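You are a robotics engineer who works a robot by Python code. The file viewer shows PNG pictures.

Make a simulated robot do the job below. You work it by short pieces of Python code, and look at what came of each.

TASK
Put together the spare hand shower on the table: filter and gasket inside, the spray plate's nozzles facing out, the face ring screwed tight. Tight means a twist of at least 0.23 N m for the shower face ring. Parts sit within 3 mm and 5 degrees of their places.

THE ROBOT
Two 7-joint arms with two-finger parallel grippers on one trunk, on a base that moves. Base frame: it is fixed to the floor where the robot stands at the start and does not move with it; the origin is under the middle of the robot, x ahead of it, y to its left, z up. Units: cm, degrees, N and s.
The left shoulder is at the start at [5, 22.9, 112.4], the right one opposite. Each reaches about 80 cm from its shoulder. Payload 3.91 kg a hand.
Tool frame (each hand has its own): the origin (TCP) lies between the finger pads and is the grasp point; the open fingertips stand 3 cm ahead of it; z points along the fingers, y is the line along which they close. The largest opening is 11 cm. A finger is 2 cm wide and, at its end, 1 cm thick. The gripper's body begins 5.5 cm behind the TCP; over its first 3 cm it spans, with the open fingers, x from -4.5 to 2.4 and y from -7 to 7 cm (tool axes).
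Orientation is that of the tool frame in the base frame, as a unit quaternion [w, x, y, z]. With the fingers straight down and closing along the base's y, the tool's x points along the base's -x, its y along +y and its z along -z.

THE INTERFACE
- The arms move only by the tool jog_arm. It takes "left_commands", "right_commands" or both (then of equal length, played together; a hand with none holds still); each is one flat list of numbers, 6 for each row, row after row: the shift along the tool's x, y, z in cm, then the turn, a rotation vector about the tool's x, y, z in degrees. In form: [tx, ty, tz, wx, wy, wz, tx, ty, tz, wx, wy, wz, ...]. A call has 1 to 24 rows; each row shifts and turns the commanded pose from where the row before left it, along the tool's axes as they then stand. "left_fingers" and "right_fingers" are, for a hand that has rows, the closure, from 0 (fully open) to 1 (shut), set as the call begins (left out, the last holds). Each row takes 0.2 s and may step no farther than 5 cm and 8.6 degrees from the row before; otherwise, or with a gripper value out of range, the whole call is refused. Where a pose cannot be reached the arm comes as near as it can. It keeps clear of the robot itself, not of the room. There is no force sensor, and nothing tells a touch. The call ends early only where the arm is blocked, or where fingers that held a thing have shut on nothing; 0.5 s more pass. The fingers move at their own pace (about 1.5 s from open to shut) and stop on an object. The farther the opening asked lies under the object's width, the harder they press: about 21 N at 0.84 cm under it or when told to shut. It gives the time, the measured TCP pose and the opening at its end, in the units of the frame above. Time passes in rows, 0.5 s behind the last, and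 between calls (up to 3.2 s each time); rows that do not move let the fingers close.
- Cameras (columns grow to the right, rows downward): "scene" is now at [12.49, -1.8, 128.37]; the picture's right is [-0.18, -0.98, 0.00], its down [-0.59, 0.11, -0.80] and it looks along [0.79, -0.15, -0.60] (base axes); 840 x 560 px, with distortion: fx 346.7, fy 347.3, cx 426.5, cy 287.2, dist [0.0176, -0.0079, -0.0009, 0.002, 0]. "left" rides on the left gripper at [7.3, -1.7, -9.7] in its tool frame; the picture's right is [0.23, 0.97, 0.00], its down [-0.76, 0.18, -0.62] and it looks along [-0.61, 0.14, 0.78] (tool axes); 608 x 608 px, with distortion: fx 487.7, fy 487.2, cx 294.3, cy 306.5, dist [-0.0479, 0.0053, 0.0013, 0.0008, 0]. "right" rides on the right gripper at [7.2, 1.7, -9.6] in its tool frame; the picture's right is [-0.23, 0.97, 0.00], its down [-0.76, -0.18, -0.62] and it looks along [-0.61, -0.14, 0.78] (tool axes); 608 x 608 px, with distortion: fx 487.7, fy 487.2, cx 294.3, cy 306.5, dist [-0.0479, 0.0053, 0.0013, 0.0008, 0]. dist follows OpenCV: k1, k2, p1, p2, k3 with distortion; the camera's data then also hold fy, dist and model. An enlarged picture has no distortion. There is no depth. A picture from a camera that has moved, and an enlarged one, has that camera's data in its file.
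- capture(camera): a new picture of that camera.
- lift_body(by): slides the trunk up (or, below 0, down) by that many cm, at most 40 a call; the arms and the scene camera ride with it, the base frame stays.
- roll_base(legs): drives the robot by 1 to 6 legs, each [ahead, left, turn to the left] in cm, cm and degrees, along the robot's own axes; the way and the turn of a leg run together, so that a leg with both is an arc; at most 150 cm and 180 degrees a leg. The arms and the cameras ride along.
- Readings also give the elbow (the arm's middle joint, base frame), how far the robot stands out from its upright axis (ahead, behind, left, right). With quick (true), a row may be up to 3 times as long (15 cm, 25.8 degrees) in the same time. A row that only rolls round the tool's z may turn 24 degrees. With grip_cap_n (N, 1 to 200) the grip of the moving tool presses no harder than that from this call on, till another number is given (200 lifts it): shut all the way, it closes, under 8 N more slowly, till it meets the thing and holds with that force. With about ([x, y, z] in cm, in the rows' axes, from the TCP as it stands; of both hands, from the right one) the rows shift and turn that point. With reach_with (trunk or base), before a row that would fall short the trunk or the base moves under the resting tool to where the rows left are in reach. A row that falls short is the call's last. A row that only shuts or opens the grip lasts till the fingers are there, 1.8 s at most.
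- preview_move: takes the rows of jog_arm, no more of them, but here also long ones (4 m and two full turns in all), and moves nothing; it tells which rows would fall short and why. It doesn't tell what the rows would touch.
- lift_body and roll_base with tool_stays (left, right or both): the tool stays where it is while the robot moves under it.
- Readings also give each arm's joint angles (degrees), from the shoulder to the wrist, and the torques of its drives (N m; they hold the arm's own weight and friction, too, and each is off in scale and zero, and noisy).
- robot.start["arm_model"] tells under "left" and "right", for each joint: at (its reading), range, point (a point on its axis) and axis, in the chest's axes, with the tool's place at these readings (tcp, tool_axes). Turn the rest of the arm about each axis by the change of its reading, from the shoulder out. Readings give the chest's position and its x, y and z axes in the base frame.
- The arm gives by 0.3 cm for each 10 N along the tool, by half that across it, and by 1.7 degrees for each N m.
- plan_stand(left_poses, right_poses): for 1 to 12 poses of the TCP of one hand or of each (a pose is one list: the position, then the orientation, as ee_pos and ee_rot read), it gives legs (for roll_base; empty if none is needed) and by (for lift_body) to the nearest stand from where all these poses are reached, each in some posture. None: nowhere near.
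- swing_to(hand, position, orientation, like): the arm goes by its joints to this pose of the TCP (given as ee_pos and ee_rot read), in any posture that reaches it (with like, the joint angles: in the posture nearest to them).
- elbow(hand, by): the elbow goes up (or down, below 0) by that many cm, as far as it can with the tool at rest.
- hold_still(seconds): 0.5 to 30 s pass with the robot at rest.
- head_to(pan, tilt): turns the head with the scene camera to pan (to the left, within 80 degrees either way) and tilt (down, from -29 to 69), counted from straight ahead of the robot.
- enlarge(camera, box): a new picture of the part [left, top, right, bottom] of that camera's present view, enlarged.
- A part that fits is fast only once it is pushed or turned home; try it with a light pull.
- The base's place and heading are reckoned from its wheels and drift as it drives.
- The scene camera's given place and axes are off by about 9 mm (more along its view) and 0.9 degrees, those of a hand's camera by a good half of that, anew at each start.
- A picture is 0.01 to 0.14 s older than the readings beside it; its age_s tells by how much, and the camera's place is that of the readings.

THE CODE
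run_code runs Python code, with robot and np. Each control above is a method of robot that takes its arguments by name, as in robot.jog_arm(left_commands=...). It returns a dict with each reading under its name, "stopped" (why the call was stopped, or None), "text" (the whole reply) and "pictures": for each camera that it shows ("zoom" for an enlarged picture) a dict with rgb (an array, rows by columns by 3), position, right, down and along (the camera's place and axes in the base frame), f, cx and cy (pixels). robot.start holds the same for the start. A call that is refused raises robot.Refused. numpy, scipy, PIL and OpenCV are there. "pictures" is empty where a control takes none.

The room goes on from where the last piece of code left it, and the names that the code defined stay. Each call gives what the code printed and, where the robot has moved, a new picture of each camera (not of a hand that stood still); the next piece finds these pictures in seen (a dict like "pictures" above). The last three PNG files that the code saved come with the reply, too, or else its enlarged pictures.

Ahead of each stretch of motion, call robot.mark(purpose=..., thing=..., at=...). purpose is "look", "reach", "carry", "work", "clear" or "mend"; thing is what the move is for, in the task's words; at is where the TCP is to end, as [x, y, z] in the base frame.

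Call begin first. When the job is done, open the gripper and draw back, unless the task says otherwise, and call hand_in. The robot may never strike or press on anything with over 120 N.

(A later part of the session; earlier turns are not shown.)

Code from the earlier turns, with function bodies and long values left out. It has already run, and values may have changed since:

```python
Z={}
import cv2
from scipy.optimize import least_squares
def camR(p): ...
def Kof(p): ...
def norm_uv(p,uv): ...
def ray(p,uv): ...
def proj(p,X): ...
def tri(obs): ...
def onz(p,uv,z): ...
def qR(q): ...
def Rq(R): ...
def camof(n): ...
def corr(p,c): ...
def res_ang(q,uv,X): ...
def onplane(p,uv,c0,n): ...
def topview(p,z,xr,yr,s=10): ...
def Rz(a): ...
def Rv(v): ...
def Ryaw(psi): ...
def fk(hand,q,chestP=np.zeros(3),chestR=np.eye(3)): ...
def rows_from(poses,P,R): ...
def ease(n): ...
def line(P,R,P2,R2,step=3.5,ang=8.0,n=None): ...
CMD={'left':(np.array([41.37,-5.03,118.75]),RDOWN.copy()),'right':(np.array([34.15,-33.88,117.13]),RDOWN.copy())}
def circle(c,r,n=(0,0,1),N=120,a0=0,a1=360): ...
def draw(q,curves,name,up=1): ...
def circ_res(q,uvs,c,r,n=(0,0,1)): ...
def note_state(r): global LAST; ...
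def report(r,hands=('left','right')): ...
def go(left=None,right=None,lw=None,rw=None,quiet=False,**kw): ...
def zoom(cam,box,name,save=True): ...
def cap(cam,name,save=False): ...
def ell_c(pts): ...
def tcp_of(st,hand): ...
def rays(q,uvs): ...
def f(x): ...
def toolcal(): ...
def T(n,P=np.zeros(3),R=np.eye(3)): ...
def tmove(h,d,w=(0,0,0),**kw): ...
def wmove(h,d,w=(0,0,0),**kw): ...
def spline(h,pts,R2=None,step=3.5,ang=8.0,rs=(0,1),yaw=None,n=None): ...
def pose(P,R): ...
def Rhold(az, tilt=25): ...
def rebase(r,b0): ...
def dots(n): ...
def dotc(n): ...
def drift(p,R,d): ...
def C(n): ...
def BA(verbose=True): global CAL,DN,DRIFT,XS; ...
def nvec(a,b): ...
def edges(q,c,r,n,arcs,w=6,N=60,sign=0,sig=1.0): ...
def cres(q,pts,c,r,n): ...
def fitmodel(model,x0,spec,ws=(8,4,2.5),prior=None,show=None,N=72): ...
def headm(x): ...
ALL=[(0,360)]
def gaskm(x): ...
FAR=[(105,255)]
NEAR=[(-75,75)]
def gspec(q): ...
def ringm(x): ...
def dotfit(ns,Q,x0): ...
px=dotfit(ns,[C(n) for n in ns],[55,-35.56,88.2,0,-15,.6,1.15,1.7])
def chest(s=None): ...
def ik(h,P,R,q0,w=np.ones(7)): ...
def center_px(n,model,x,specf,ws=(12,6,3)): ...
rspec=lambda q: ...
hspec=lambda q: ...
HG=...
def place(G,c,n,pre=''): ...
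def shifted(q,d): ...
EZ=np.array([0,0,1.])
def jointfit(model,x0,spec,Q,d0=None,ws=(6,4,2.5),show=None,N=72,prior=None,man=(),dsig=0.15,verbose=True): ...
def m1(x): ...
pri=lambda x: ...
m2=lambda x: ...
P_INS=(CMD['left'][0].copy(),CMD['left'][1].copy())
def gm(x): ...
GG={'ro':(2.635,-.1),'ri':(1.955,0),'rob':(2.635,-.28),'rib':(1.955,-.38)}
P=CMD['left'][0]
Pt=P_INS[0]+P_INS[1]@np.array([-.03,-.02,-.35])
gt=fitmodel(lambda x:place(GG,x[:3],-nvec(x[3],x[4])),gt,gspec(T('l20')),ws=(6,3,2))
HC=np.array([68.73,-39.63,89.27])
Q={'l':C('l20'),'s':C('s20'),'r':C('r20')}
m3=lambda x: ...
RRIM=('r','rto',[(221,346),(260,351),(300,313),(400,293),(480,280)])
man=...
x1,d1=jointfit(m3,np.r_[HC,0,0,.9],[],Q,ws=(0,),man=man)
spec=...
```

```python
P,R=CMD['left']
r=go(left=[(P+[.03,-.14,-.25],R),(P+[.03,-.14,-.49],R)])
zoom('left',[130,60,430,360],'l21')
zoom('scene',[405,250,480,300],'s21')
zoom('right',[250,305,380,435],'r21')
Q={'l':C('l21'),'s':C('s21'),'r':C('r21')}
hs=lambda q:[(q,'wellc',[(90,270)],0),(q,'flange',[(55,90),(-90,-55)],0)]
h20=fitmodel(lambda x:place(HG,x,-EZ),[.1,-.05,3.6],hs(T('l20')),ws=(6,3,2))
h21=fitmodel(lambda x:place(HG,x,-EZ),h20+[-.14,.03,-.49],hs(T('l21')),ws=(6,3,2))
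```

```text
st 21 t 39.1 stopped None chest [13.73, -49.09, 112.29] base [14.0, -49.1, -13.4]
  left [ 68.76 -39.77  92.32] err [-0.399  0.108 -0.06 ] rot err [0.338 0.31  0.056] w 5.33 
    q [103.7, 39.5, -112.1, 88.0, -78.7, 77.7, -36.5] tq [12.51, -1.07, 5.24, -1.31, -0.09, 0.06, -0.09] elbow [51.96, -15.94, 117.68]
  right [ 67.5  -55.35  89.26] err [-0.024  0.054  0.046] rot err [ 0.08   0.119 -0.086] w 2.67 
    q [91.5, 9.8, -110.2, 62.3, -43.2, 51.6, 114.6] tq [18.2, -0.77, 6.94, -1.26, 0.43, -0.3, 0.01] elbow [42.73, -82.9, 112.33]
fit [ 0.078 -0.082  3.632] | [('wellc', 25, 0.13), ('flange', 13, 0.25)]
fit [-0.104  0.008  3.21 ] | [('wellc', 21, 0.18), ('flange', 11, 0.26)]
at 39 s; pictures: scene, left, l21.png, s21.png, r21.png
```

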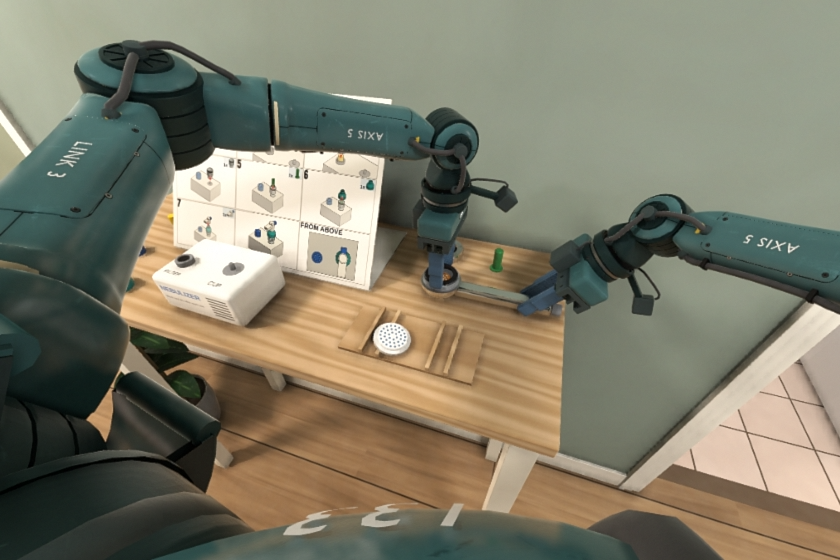

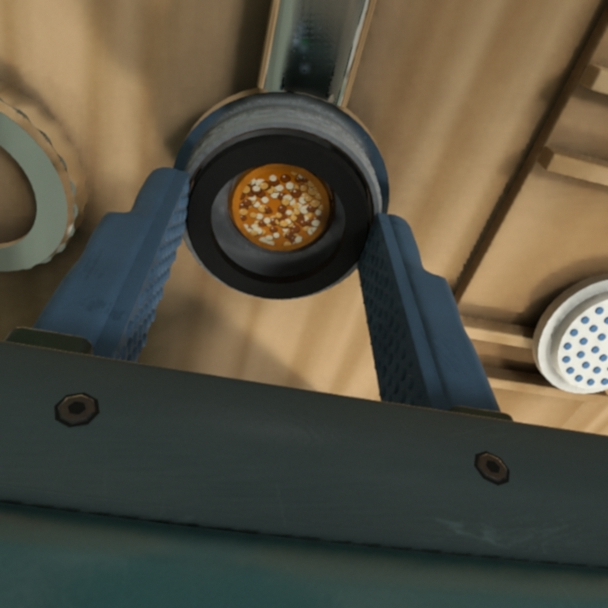

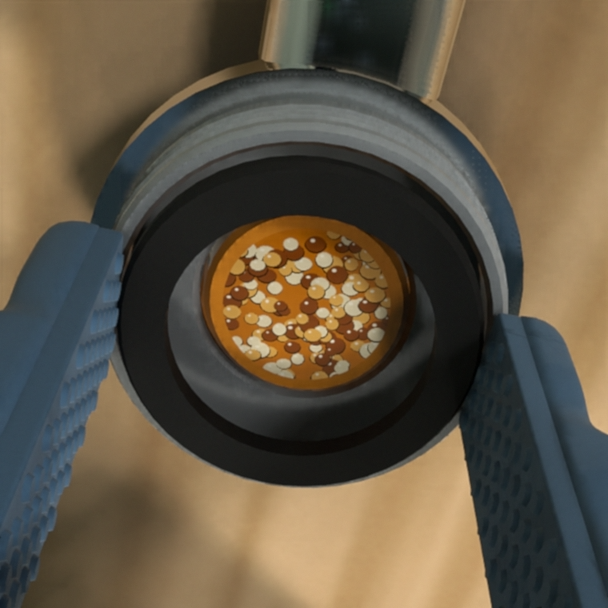

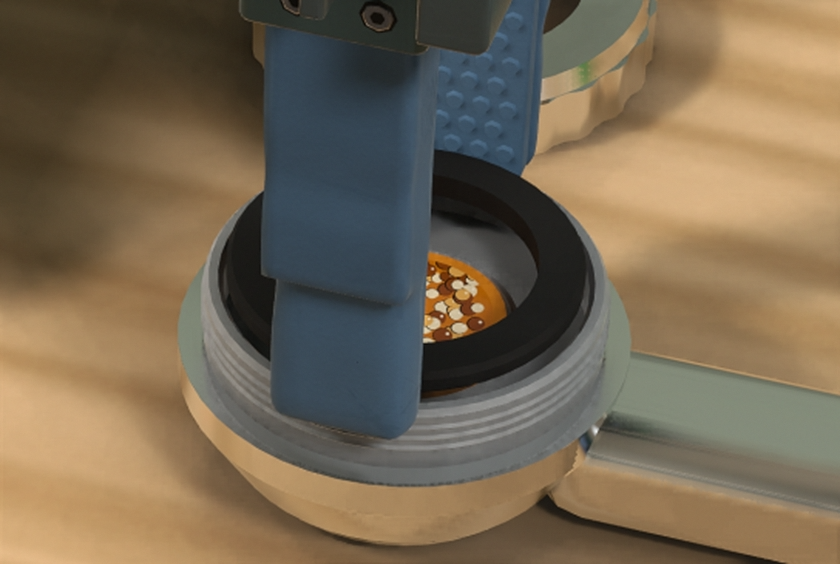

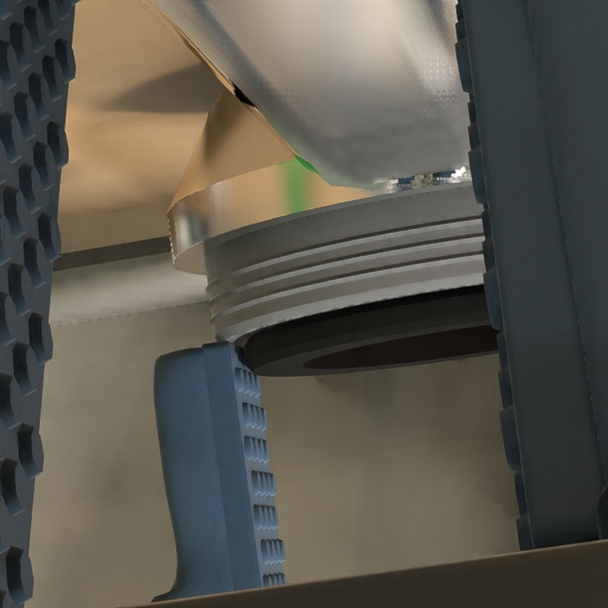

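```python
P_INS2=(CMD['left'][0].copy(),CMD['left'][1].copy())
robot.mark(purpose='clear',thing='gasket',at=[float(v) for v in CMD['left'][0]])
r=go(left=[CMD['left']],lw=6.2)
zoom('left',[130,60,430,360],'l22')
zoom('scene',[405,250,480,300],'s22')
gt=fitmodel(lambda x:place(GG,x[:3],-nvec(x[3],x[4])),np.r_[h21+[0,0,.5],0,0],[(T('l22'),'ri',NEAR,-1),(T('l22'),'rib',FAR,-1)],ws=(8,4,2))
```

```text
st 22 t 39.7 stopped None chest [13.73, -49.09, 112.29] base [14.0, -49.1, -13.4]
  left [ 68.77 -39.77  92.31] err [-0.389  0.108 -0.07 ] rot err [0.338 0.31  0.056] w 6.22 
    q [103.7, 39.5, -112.2, 88.0, -78.7, 77.6, -36.5] tq [12.68, -1.01, 5.15, -1.1, -0.04, 0.2, -0.1] elbow [51.96, -15.94, 117.68]
  right [ 67.51 -55.35  89.26] err [-0.014  0.054  0.046] rot err [ 0.08   0.119 -0.086] w 2.67 
    q [91.5, 9.8, -110.2, 62.3, -43.2, 51.6, 114.6] tq [18.38, -0.01, 6.94, -0.8, 0.46, -0.3, -0.01] elbow [42.73, -82.9, 112.33]
fit [-0.022 -0.008  3.509  0.262 -0.42 ] | [('ri', 30, 0.19), ('rib', 30, 0.03)]
at 40 s; pictures: scene, left, l22.png, s22.png
```

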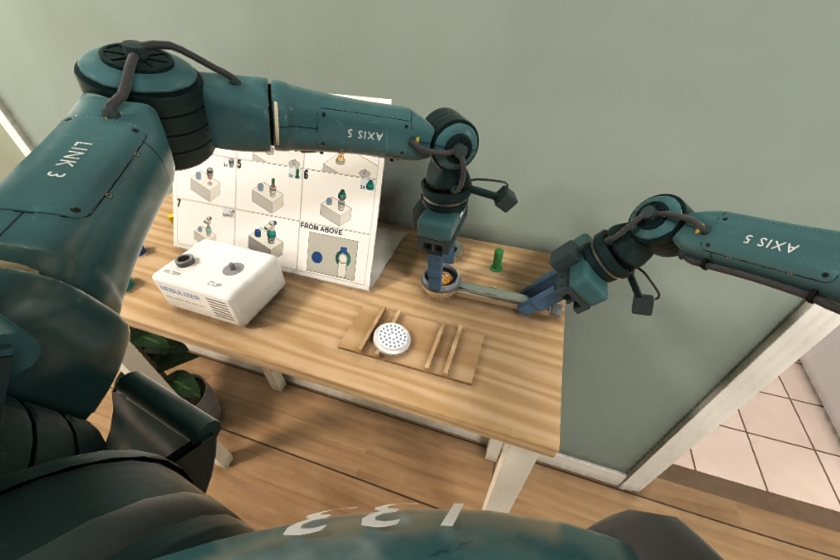

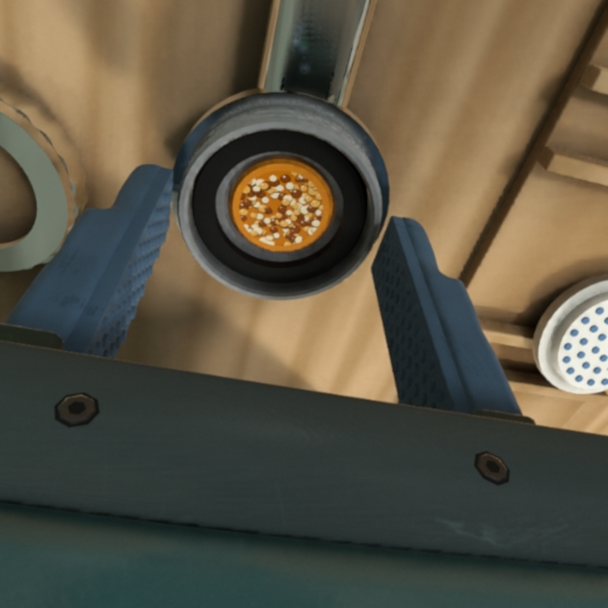

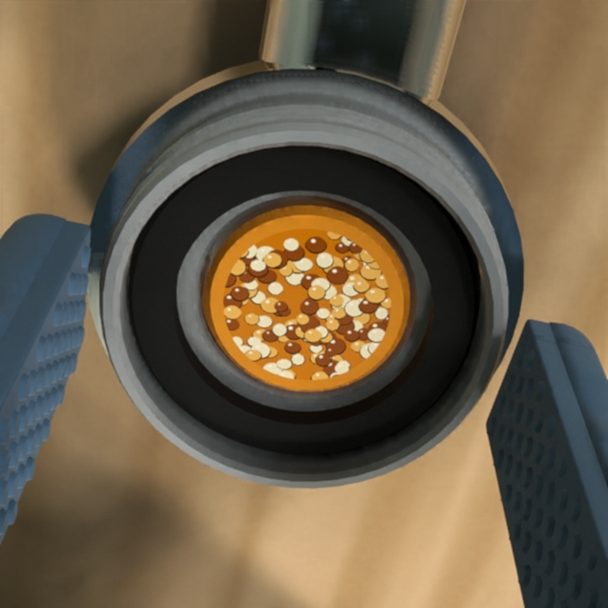

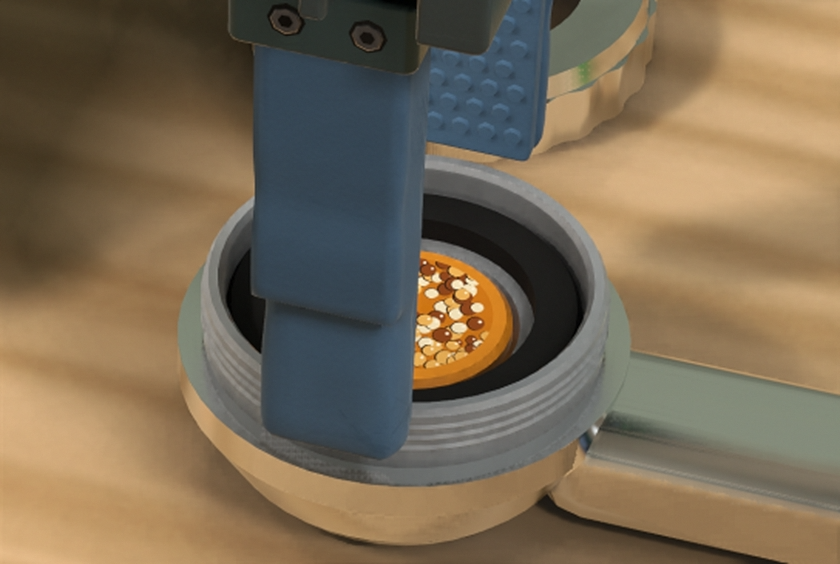

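```python
ns=('s_tray','r_plate','s8_tray','l8_plate')
px=dotfit(ns,[C(n) for n in ns],px)
def platem(x):
    c=np.array(x[:3]);n=nvec(x[3],x[4]);return {'ft':(c-x[6]*n,x[5],n),'fb':(c-x[7]*n,x[5],n),'bt':(c-x[9]*n,x[8],n),'bb':(c-x[6]*n,x[10],n)}
Q={'a':C('s8_tray'),'b':C('l8_plate'),'c':C('r_plate'),'d':C('s_tray'),'e':C('r9_tray')}
spec=[('a','ft',[(100,260)],-1),('a','fb',[(-70,70)],-1),('a','ft',[(-60,60)],0),('b','ft',[(100,260)],-1),('b','fb',[(-70,70)],-1),('b','bt',ALL,-1),('c','ft',[(100,260)],-1),('c','fb',[(-70,70)],-1),('c','ft',[(-60,60)],0),('c','bb',[(-60,60)],0),('d','fb',[(-70,70)],-1),('e','ft',[(-60,10)],0)]
x0=np.r_[px[:5],2.65,.6,1.1,2.1,.1,2.2]
xp,dp=jointfit(platem,x0,spec,Q,ws=(8,4,2.5),prior=lambda x:np.r_[(x[:3]-px[:3])/.002],show='ace')
print(xp)
```

```text
plate [ 54.975 -35.473  88.289  -1.169 -13.507   0.597   1.193   1.79 ] 0.02381502971953726
fit [ 54.975 -35.473  88.289  -1.248 -13.687   2.682   0.475   0.974   2.1    -0.3     2.188] cam shifts [-0.    -0.018 -0.015  0.002 -0.004 -0.032  0.017  0.046  0.014 -0.006 -0.033  0.061 -0.02  -0.011 -0.014]
    [('a', 'ft', 32, 0.0, 0.2), ('a', 'fb', 28, 0.0, 0.0), ('a', 'ft', 24, -0.0, 0.0), ('b', 'ft', 32, 0.1, 0.2), ('b', 'fb', 26, 0.1, 0.6), ('b', 'bt', 61, 0.0, 0.6), ('c', 'ft', 32, -0.1, 0.1), ('c', 'fb', 28, 0.0, 0.2), ('c', 'ft', 24, -0.2, 0.2), ('c', 'bb', 21, 0.1, 0.2), ('d', 'fb', 28, 0.0, 0.5), ('e', 'ft', 14, 0.0, 0.2)]
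[ 54.975 -35.473  88.289  -1.248 -13.687   2.682   0.475   0.974   2.1    -0.3     2.188]
at 40 s; pictures: o1.png, o2.png, o3.png
```

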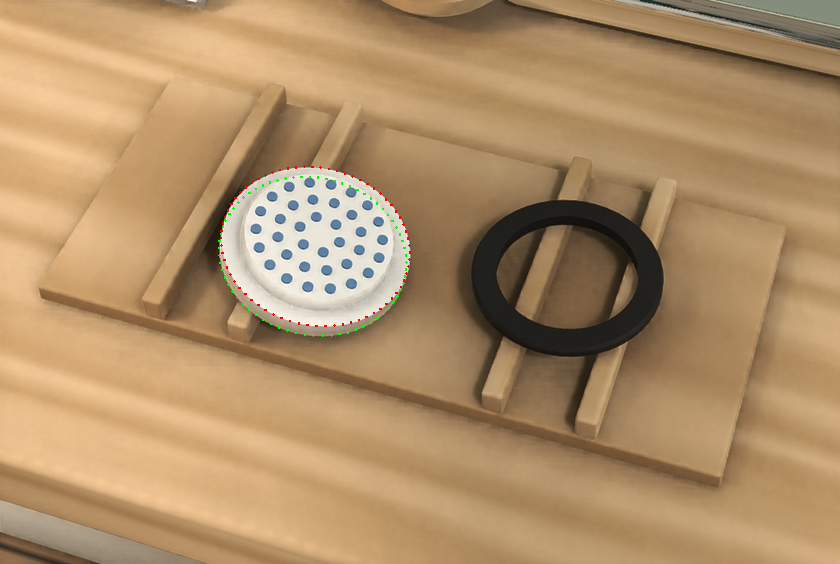

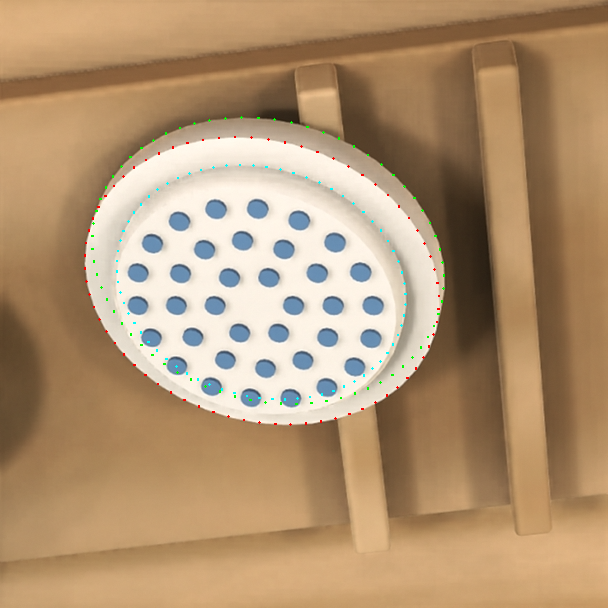

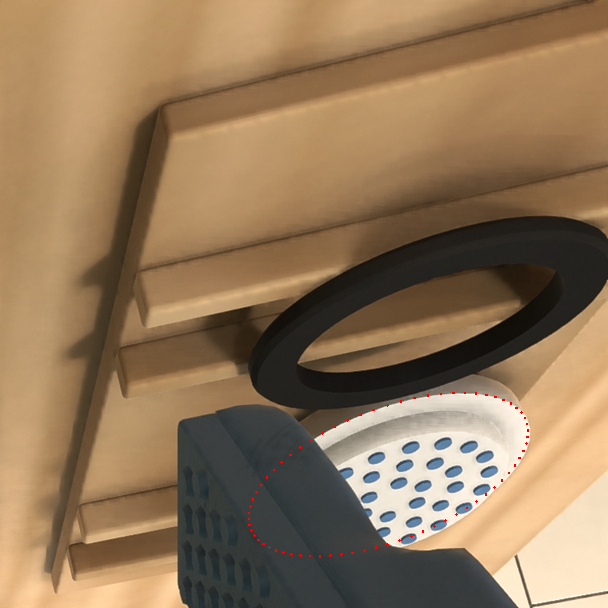

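```python
CMD['left']=(np.array([68.74,-39.69,92.35]),Rv([.28,.40,0])@CMD['left'][1])
PG={'ft':(2.682,-.475),'fb':(2.682,-.975),'bb':(2.188,-.475)}
PC=xp[:3].copy();PN=nvec(xp[3],xp[4])
ax=np.cross(EZ,PN);Rp=Rv(ax/np.linalg.norm(ax)*np.degrees(np.arccos(PN[2])))@Ryaw(85)
P=CMD['left'][0];Pt=PC+3.9*PN
robot.mark(purpose='reach',thing='spray plate',at=[float(v) for v in PC+2.6*PN])
r=go(left=spline('left',[P+[0,0,2.5],Pt+3*PN,Pt],Rp,step=2.2,rs=(.15,.9)),lw=5.4)
zoom('left',[130,60,430,360],'l23')
zoom('right',[478,265,608,395],'r23')
pspec=lambda q:[(q,'ft',[(100,260)],-1),(q,'fb',[(-70,70)],0),(q,'ft',[(-60,60)],0)]
def plate_tool(n,x0):
    q=T(n);im=Z[n]['rgb'].astype(float);m=((im[...,2]-im[...,0]>25)&(im[...,2]>70)).astype(np.uint8)
    k,lab,st_,cen=cv2.connectedComponentsWithStats(m);a=st_[1:,4];d=cen[1:][(a>60)&(a<600)];d=d[np.linalg.norm(d-proj(q,x0[:3])[0],axis=1)<135];D=rays(q,d)
    def f(x):
        n_=nvec(x[3],x[4]);X=q['position']+D*(((x[:3]-q['position'])@n_)/(D@n_))[:,None];rr=np.linalg.norm(X-x[:3],axis=1)
        return rr-np.clip(np.round(rr/.6),1,3)*.597
    s=least_squares(f,x0,loss='soft_l1',f_scale=.01);print(len(d),'dots',s.x,np.std(s.fun))
    return fitmodel(lambda x:place(PG,x[:3],-nvec(x[3],x[4])),s.x,pspec(q),ws=(6,3,2))
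pt=plate_tool('l23',np.array([0,0,3.9,0,0]))
```

```text
st 23 t 42.1 stopped None chest [13.76, -49.03, 112.25] base [14.0, -49.1, -13.4]
  left [ 55.01 -36.48  91.94] err [ 0.117 -0.084 -0.138] rot err [-0.087 -0.335 -0.105] w 5.32 
    q [111.0, 45.4, -118.1, 121.4, -86.5, 85.0, -9.8] tq [9.71, -1.57, 4.58, -0.89, -0.09, 0.34, -0.05] elbow [50.16, -12.55, 119.48]
  right [ 67.51 -55.35  89.26] err [-0.014  0.054  0.046] rot err [ 0.08   0.119 -0.086] w 2.67 
    q [91.6, 9.8, -110.1, 62.3, -43.2, 51.7, 114.6] tq [17.91, -0.29, 7.05, -1.08, 0.45, -0.31, -0.02] elbow [42.61, -83.1, 112.37]
36 dots [-0.314  0.054  4.013 -0.262  0.278] 0.0010549857342186462
fit [-0.298  0.052  3.994 -0.235  0.229] | [('ft', 32, 0.24), ('fb', 27, 0.22), ('ft', 23, 0.03)]
at 42 s; pictures: scene, left, l23.png, r23.png
```

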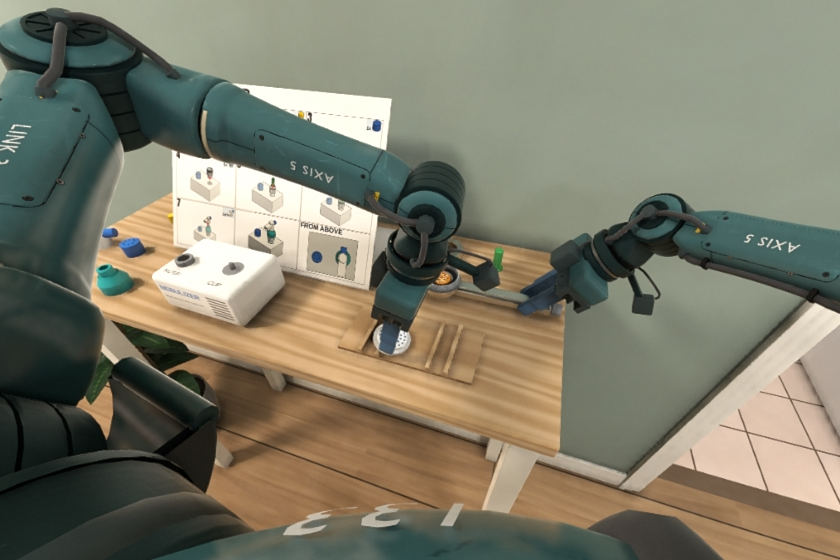

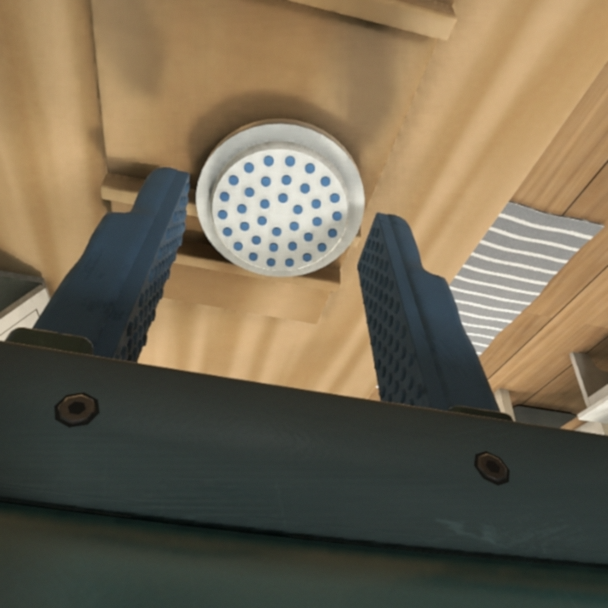

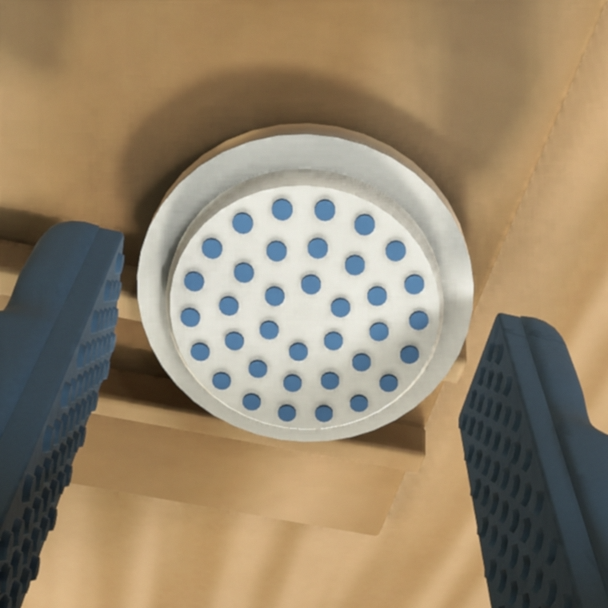

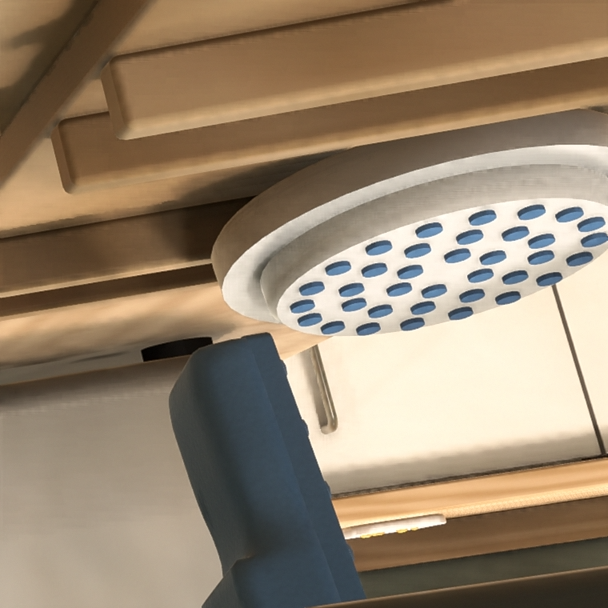

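```python
q=C('r23');R=CMD['left'][1]
pr_=fitmodel(lambda x:place(PG,[x[0],PC[1],x[1]],PN),PC[[0,2]],[(q,'ft',[(-30,110)],0),(q,'fb',[(-20,80)],0)],ws=(12,6,3));G=np.array([pr_[0],PC[1],pr_[1]])
Xc=G+R@(np.array([.945,-2.66,3])-pt[:3]);X=onplane(q,(270,334),Xc,R[:,0]);print(R.T@(Xc-G),R.T@(X-G))
dz=(-(R.T@(X-G))[2]+pt[2]-3)/2+.475-.05;print(dz)
assert 1.25<dz<1.6
P=CMD['left'][0]
r=go(left=[(P+R@np.array(d),R) for d in([-.18,.03,.3*dz],[-.28,.05,.75*dz],[-.28,.05,dz])])
zoom('left',[130,80,430,380],'l24')
zoom('right',[478,265,608,395],'r24')
pt=plate_tool('l24',np.array([0,0,2.58,0,0]))
```

```text
fit [54.938 88.315] | [('ft', 28, 0.17), ('fb', 11, 1.17)]
[ 1.243 -2.712 -0.994] [ 1.243 -2.824 -0.926]
1.385228392827168
st 24 t 43.0 stopped None chest [13.75, -49.03, 112.25] base [14.0, -49.1, -13.4]
  left [ 54.89 -35.89  90.78] err [-0.006 -0.097 -0.019] rot err [-0.174 -0.26  -0.012] w 5.32 
    q [109.7, 46.4, -119.1, 121.8, -88.6, 84.0, -10.0] tq [9.79, -0.67, 4.27, -0.94, -0.18, 0.39, -0.13] elbow [49.71, -12.39, 119.04]
  right [ 67.5  -55.35  89.27] err [-0.024  0.054  0.056] rot err [ 0.08   0.119 -0.086] w 2.67 
    q [91.6, 9.8, -110.1, 62.4, -43.2, 51.6, 114.7] tq [18.1, -0.46, 6.88, -1.4, 0.42, -0.31, -0.02] elbow [42.61, -83.1, 112.37]
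36 dots [ 0.055 -0.056  2.67  -0.86   1.075] 0.0009321390219897305
fit [ 0.069 -0.057  2.658 -0.779  1.123] | [('ft', 29, 0.18), ('fb', 27, 0.23), ('ft', 22, 0.21)]
at 43 s; pictures: scene, left, l24.png, r24.png
```

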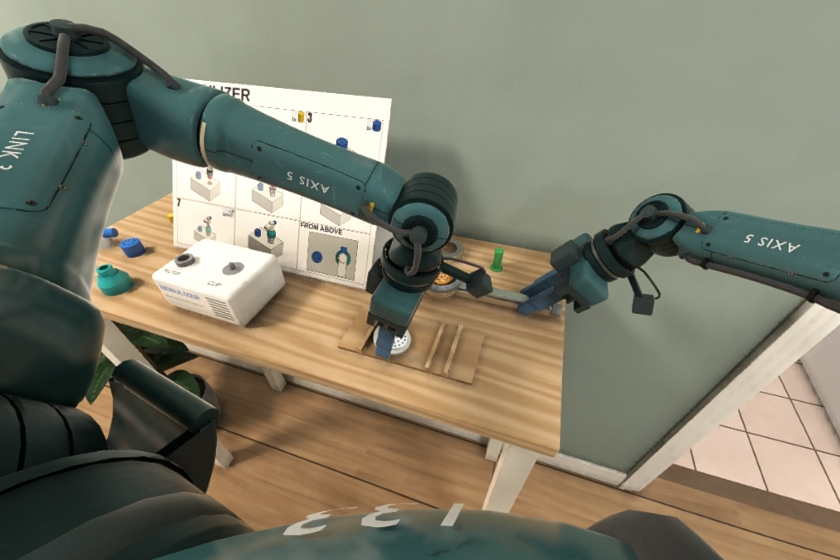

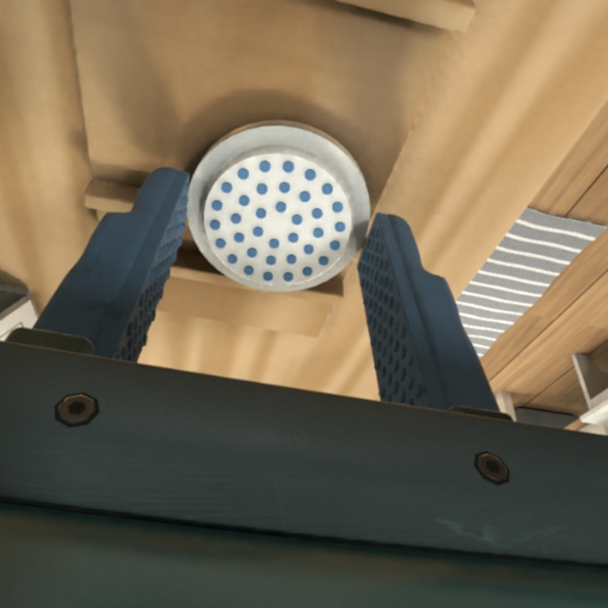

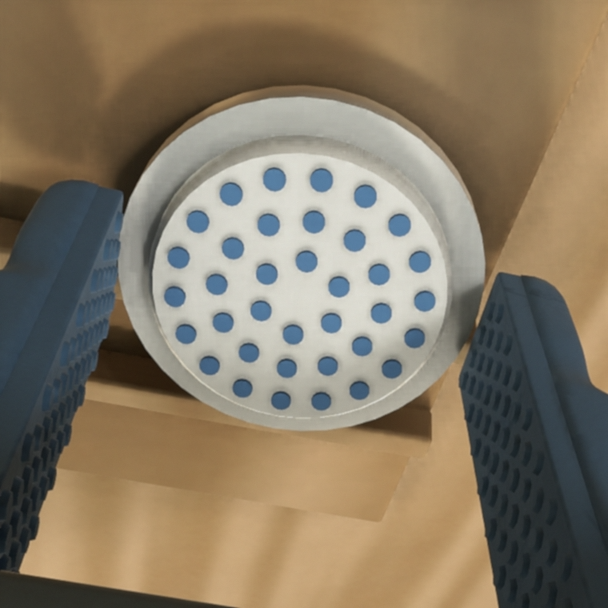

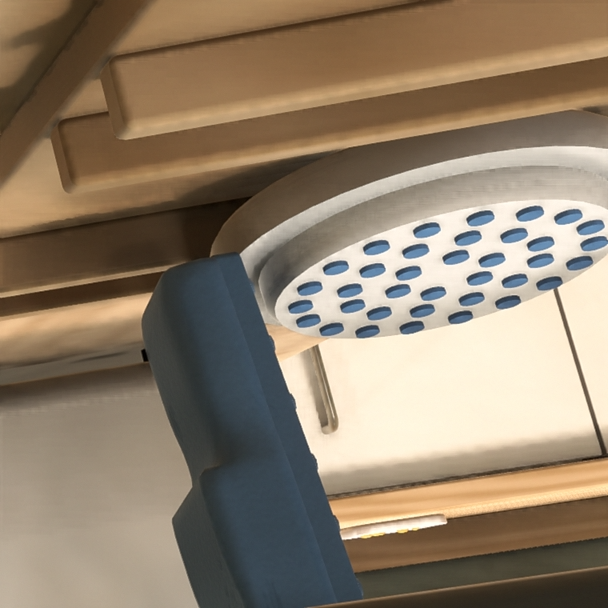

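```python
for n in('r23','r24'):
    q=C(n);d=dots(n);d=d[(d[:,0]>285)&(d[:,0]<585)];D=rays(q,d)
    def f(x):
        n_=nvec(x[3],x[4]);X=q['position']+D*(((x[:3]-q['position'])@n_)/(D@n_))[:,None];rr=np.linalg.norm(X-x[:3],axis=1)
        return rr-np.clip(np.round(rr/.6),1,3)*.597
    s=least_squares(f,np.r_[G,xp[3:5]],loss='soft_l1',f_scale=.01);print(n,len(d),s.x,np.std(s.fun),s.x[:3]-q['position'])
G2=s.x[:3];Xc=G2+R@(np.array([.945,-2.66,3])-pt[:3]);X=onplane(q,(238,253),Xc,R[:,0]);print(R.T@(Xc-G2),R.T@(X-G2))
zoom('scene',[355,310,430,360],'s24')
zoom('left',[150,150,250,250],'l24a')
zoom('left',[320,190,420,290],'l24b')
```

```text
r23 34 [ 54.903 -35.401  88.335  -1.019 -13.955] 0.007064681276319007 [-9.808 32.631 -3.738]
r24 34 [ 54.917 -35.372  88.352  -0.2   -14.704] 0.0061251469630894265 [-9.784 32.66  -3.72 ]
[ 0.876 -2.603  0.342] [ 0.876 -2.732  0.458]
at 43 s; pictures: s24.png, l24a.png, l24b.png
```

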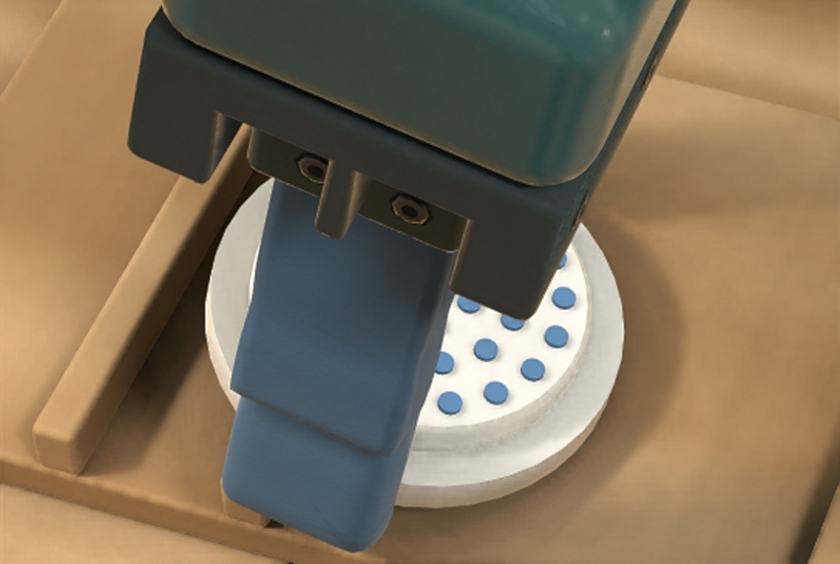

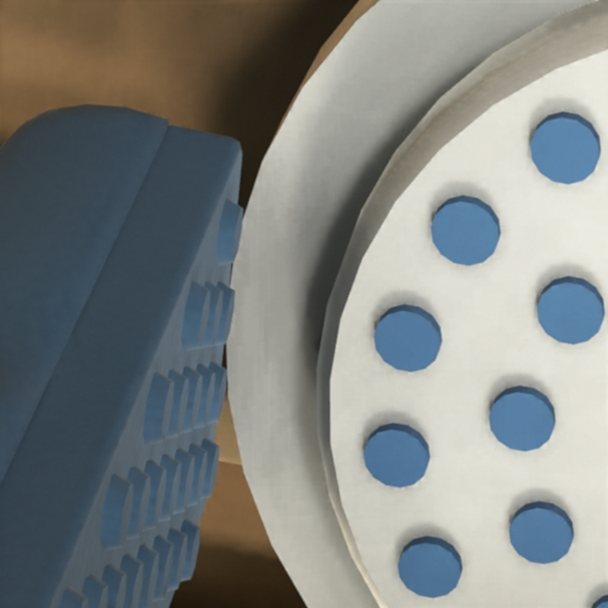

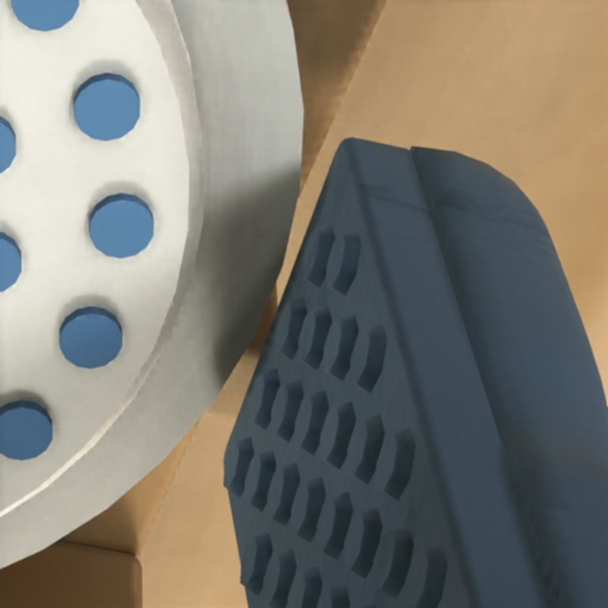

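```python
r=go(left=tmove('left',[.03,-.03,-.09],n=1),quiet=True)
zoom('left',[130,80,430,380],'l25',save=False)
pt=plate_tool('l25',pt+[0,0,.08,0,0])
if abs(pt[4])<.8:
    r=go(left=[CMD['left']],lw=0,grip_cap_n=7)
    zoom('left',[130,80,430,380],'l26');zoom('right',[478,265,608,395],'r26')
    pt=plate_tool('l26',pt)
```

```text
36 dots [ 0.058 -0.046  2.71   0.109  0.322] 0.0010593360683957026
fit [ 0.069 -0.046  2.704  0.027  0.185] | [('ft', 31, 0.2), ('fb', 27, 0.21), ('ft', 23, 0.15)]
st 26 t 44.9 stopped None chest [13.76, -49.03, 112.25] base [14.0, -49.1, -13.4]
  left [ 55.02 -35.92  90.69] err [ 0.099 -0.074 -0.189] rot err [-0.164 -0.251 -0.096] w 4.3 
    q [109.7, 46.4, -119.1, 121.8, -88.5, 84.0, -10.0] tq [9.7, -0.59, 4.47, -0.42, -0.13, 0.44, -0.15] elbow [49.84, -12.39, 118.98]
  right [ 67.51 -55.36  89.26] err [-0.014  0.044  0.046] rot err [ 0.08   0.119 -0.086] w 2.67 
    q [91.6, 9.8, -110.1, 62.3, -43.2, 51.6, 114.6] tq [18.08, -0.18, 6.98, -0.97, 0.43, -0.31, -0.02] elbow [42.61, -83.1, 112.37]
36 dots [ 0.053 -0.003  2.747  0.025  0.428] 0.001058757231528146
fit [ 0.063 -0.003  2.744  0.031  0.446] | [('ft', 28, 0.26), ('fb', 27, 0.2), ('ft', 23, 0.23)]
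at 45 s; pictures: scene, left, l26.png, r26.png
```

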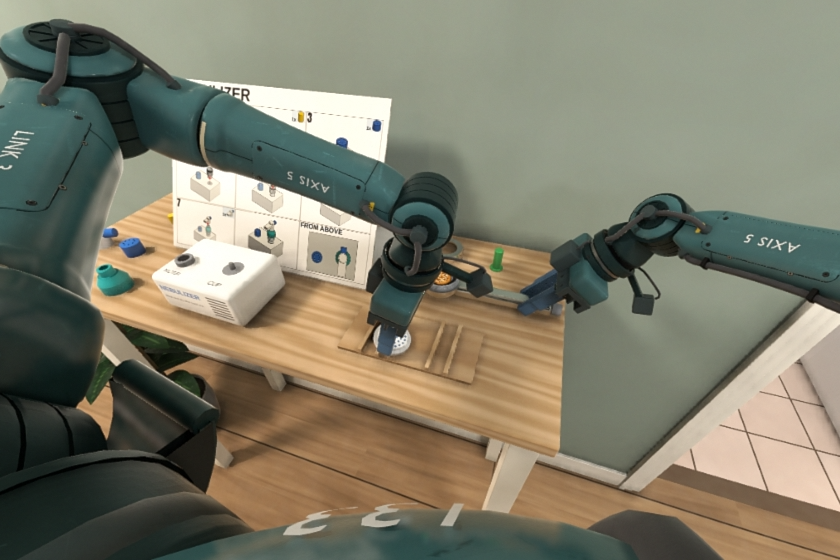

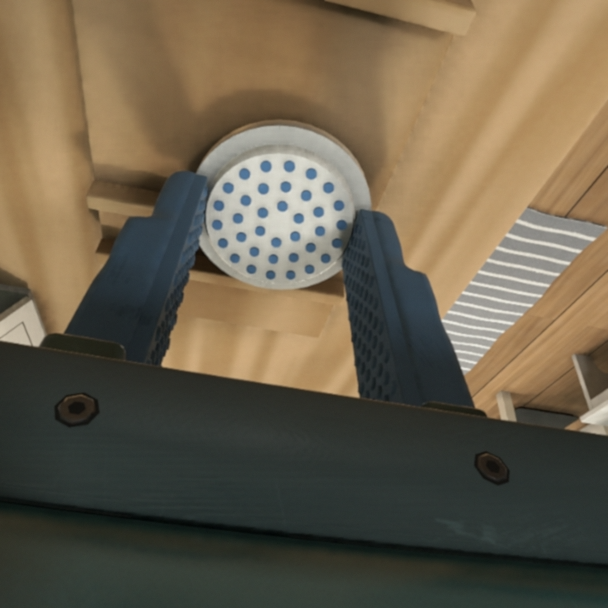

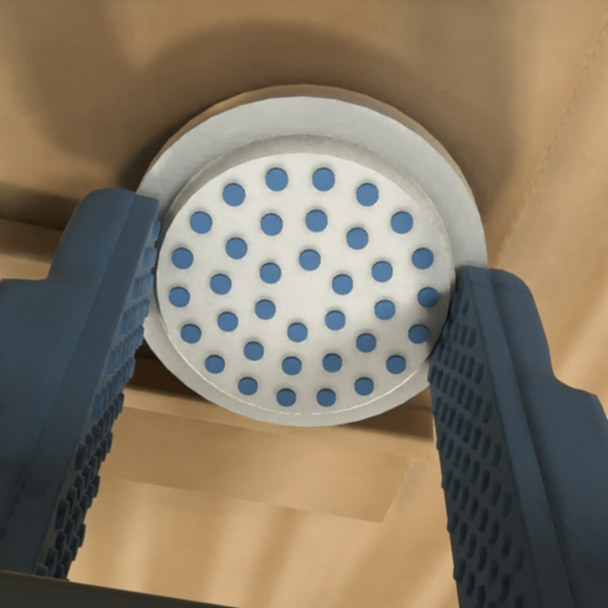

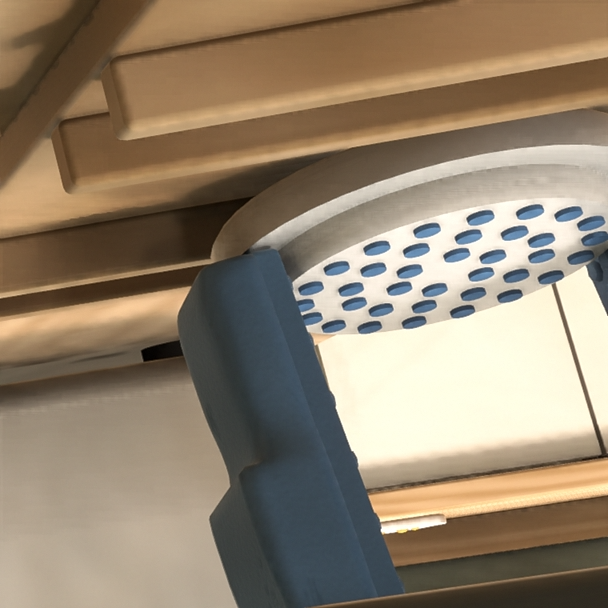

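```python
R0v=Ryaw(85);Pt=np.array([68.72,-39.58,93.45])
robot.mark(purpose='carry',thing='spray plate into the shower head',at=[68.72,-39.58,92.4])
r=go(left=tmove('left',[0,0,-.7],n=2),quiet=True)
zoom('left',[130,80,430,380],'l27',save=False)
pt2=plate_tool('l27',pt);print(r['left_width'])
if np.abs(pt2-pt)[:3].max()<.06 and np.abs(pt2-pt)[3:].max()<1.5:
    P=CMD['left'][0]
    r=go(left=spline('left',[P+[0,0,4],Pt+[0,0,2.5],Pt],R0v,step=1.8,rs=(.05,.8)))
    zoom('left',[130,50,430,350],'l28')
    zoom('scene',[405,250,480,300],'s28')
    zoom('right',[250,305,380,435],'r28')
    pt=plate_tool('l28',pt2)
```

```text
36 dots [ 0.053 -0.003  2.746  0.025  0.398] 0.000866167683527247
fit [ 0.063 -0.004  2.746  0.019  0.542] | [('ft', 28, 0.19), ('fb', 28, 0.24), ('ft', 22, 0.25)]
4.3
st 28 t 48.3 stopped None chest [13.72, -48.97, 112.26] base [14.0, -49.1, -13.4]
  left [ 68.97 -39.55  93.47] err [0.25 0.03 0.02] rot err [ 0.07  -0.246 -0.106] w 4.3 
    q [104.6, 40.2, -111.0, 88.7, -78.6, 78.9, -36.4] tq [12.79, -1.21, 5.69, -1.55, -0.2, -0.02, -0.12] elbow [51.97, -15.48, 117.32]
  right [ 67.51 -55.34  89.26] err [-0.014  0.064  0.046] rot err [ 0.08   0.119 -0.086] w 2.67 
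    q [91.6, 9.8, -110.1, 62.4, -43.2, 51.7, 114.7] tq [18.16, -0.33, 6.74, -0.76, 0.37, -0.41, 0.01] elbow [42.61, -83.1, 112.37]
36 dots [ 0.054 -0.003  2.747 -0.035  0.334] 0.008628049833259445
fit [ 0.074 -0.006  2.717  0.188  0.499] | [('ft', 21, 0.19), ('fb', 28, 0.22), ('ft', 21, 0.27)]
at 48 s; pictures: scene, left, l28.png, s28.png, r28.png
```

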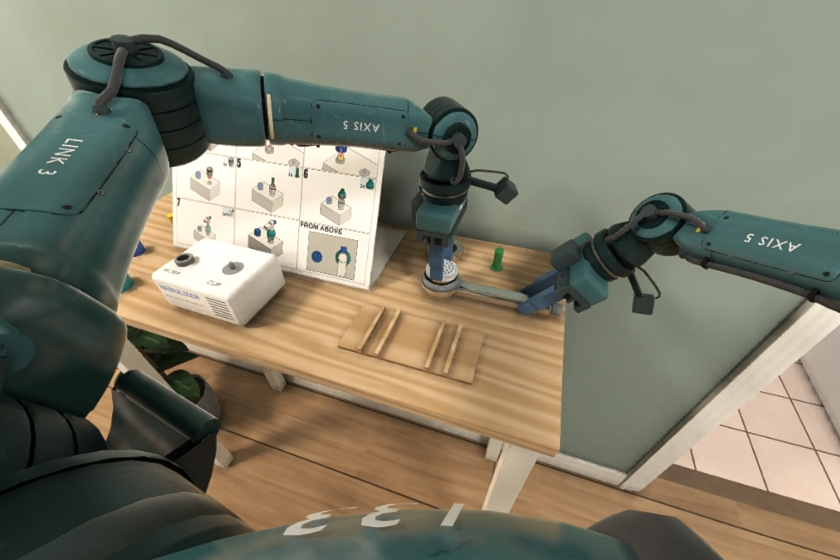

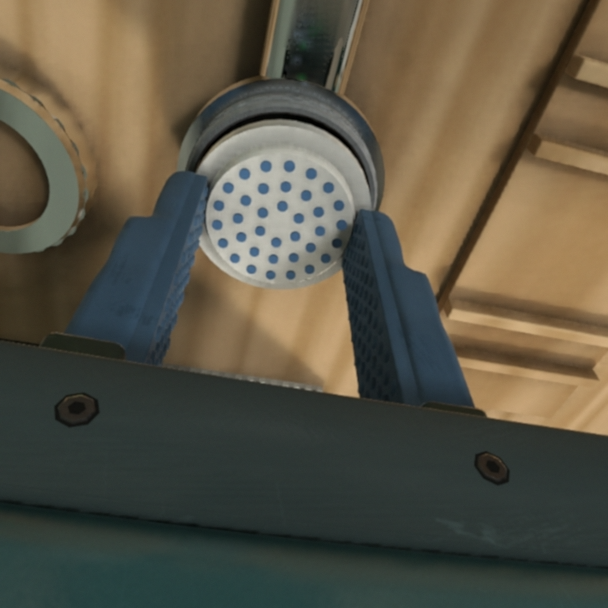

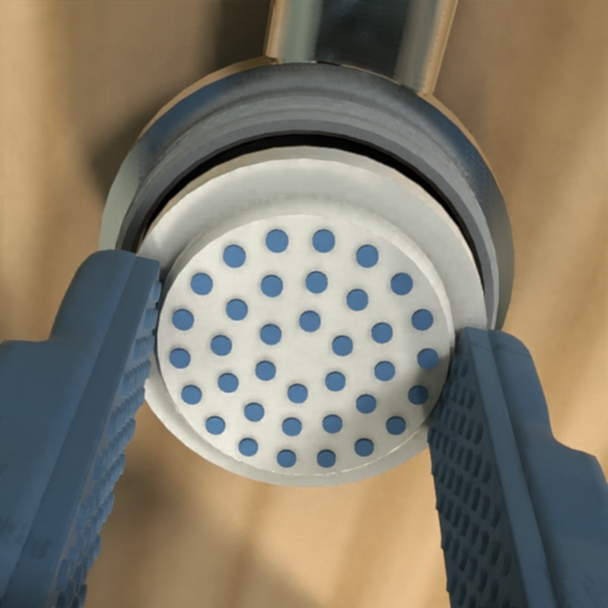

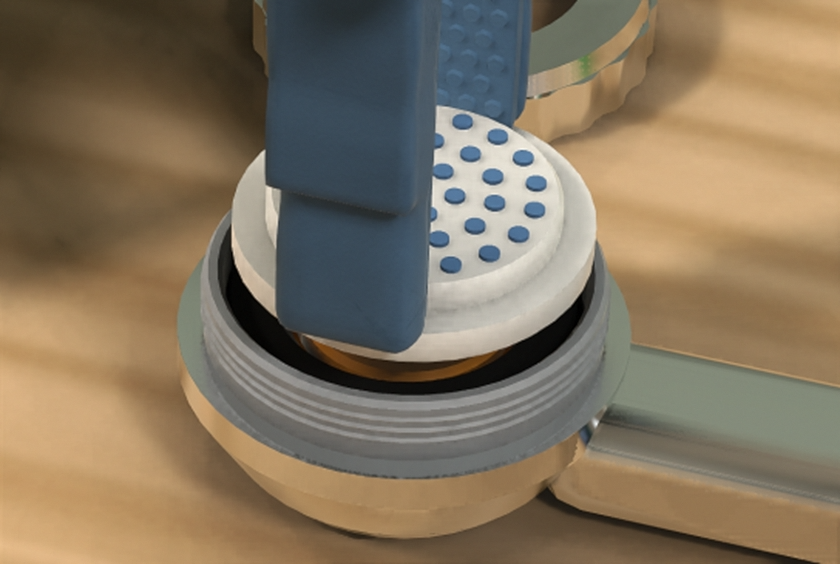

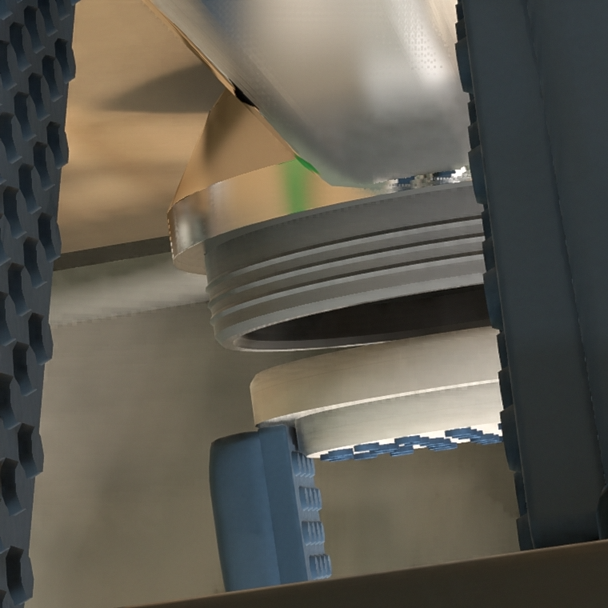

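```python
Q={'l':C('l28'),'s':C('s28'),'r':C('r28')}
m4=lambda x:{**place(HG,x[:3],EZ),**place(PG,x[:3]+x[3:6],EZ)}
man=[('l','flange',[(100,235),(115,178),(514,260),(508,305)]),('l','ft',[(305,488),(190,450),(410,458),(305,158),(486,310)]),('l','fb',[(305,147)]),
RRIM,('r','ft',[(300,412),(400,394),(490,380)]),('r','fb',[(250,380)]),
('s','ft',[(596,222),(231,220),(540,140),(470,327),(560,287)]),('s','fb',[(430,362),(540,329)]),('s','flange',[(177,330),(631,330)]),('s','rti',[(405,394),(300,372),(520,368)])]
x1,d1=jointfit(m4,np.r_[HC,0,0,1.5],[],Q,ws=(0,),man=man)
spec=[('l','flange',[(60,100),(-80,-60)],0),('l','ft',[(125,235)],0),('l','ft',[(-60,60)],0),('l','fb',[(-50,50)],-1),
('s','ft',[(20,140),(230,270)],0),('s','fb',[(10,70),(-75,-55)],-1),('s','flange',[(70,110),(-110,-70)],0),('s','rti',[(-100,100)],1),('r','rto',[(95,150)],0),('r','ft',[(-70,70)],0)]
x2,d2=jointfit(m4,x1,spec,Q,d0=d1,ws=(4,2),man=[RRIM,man[4],man[5]],show='ls')
```

```text
fit [ 68.769 -39.639  89.314  -0.022  -0.077   1.565] cam shifts [-0.005  0.046  0.087 -0.002 -0.053 -0.009  0.008  0.001 -0.033]
    [('l', 'flange', 4, -0.2, 0.2), ('l', 'ft', 5, 0.4, 0.6), ('l', 'fb', 1, -0.4, 0.4), ('r', 'rto', 5, 0.1, 0.6), ('r', 'ft', 3, -0.3, 0.3), ('r', 'fb', 1, 1.6, 1.6), ('s', 'ft', 5, -1.3, 1.3), ('s', 'fb', 2, 1.8, 1.8), ('s', 'flange', 2, 0.5, 0.7), ('s', 'rti', 3, -0.4, 0.9)]
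fit [ 68.763 -39.655  89.32   -0.036  -0.086   1.553] cam shifts [-0.022  0.027  0.096 -0.004 -0.067 -0.009  0.029  0.01  -0.033]
    [('l', 'flange', 10, -0.2, 0.5), ('l', 'ft', 21, -0.0, 0.2), ('l', 'ft', 21, -0.1, 0.2), ('l', 'fb', 20, 0.1, 0.2), ('s', 'ft', 31, -0.2, 0.3), ('s', 'fb', 16, 0.2, 0.3), ('s', 'flange', 15, 0.6, 0.9), ('s', 'rti', 39, -0.1, 0.4), ('r', 'rto', 8, -0.2, 0.6), ('r', 'ft', 6, 0.2, 0.3), ('r', 'rto', 5, 0.3, 0.3), ('r', 'ft', 3, -1.1, 1.1), ('r', 'fb', 1, 1.6, 1.6)]
at 48 s; pictures: o1.png, o2.png
```

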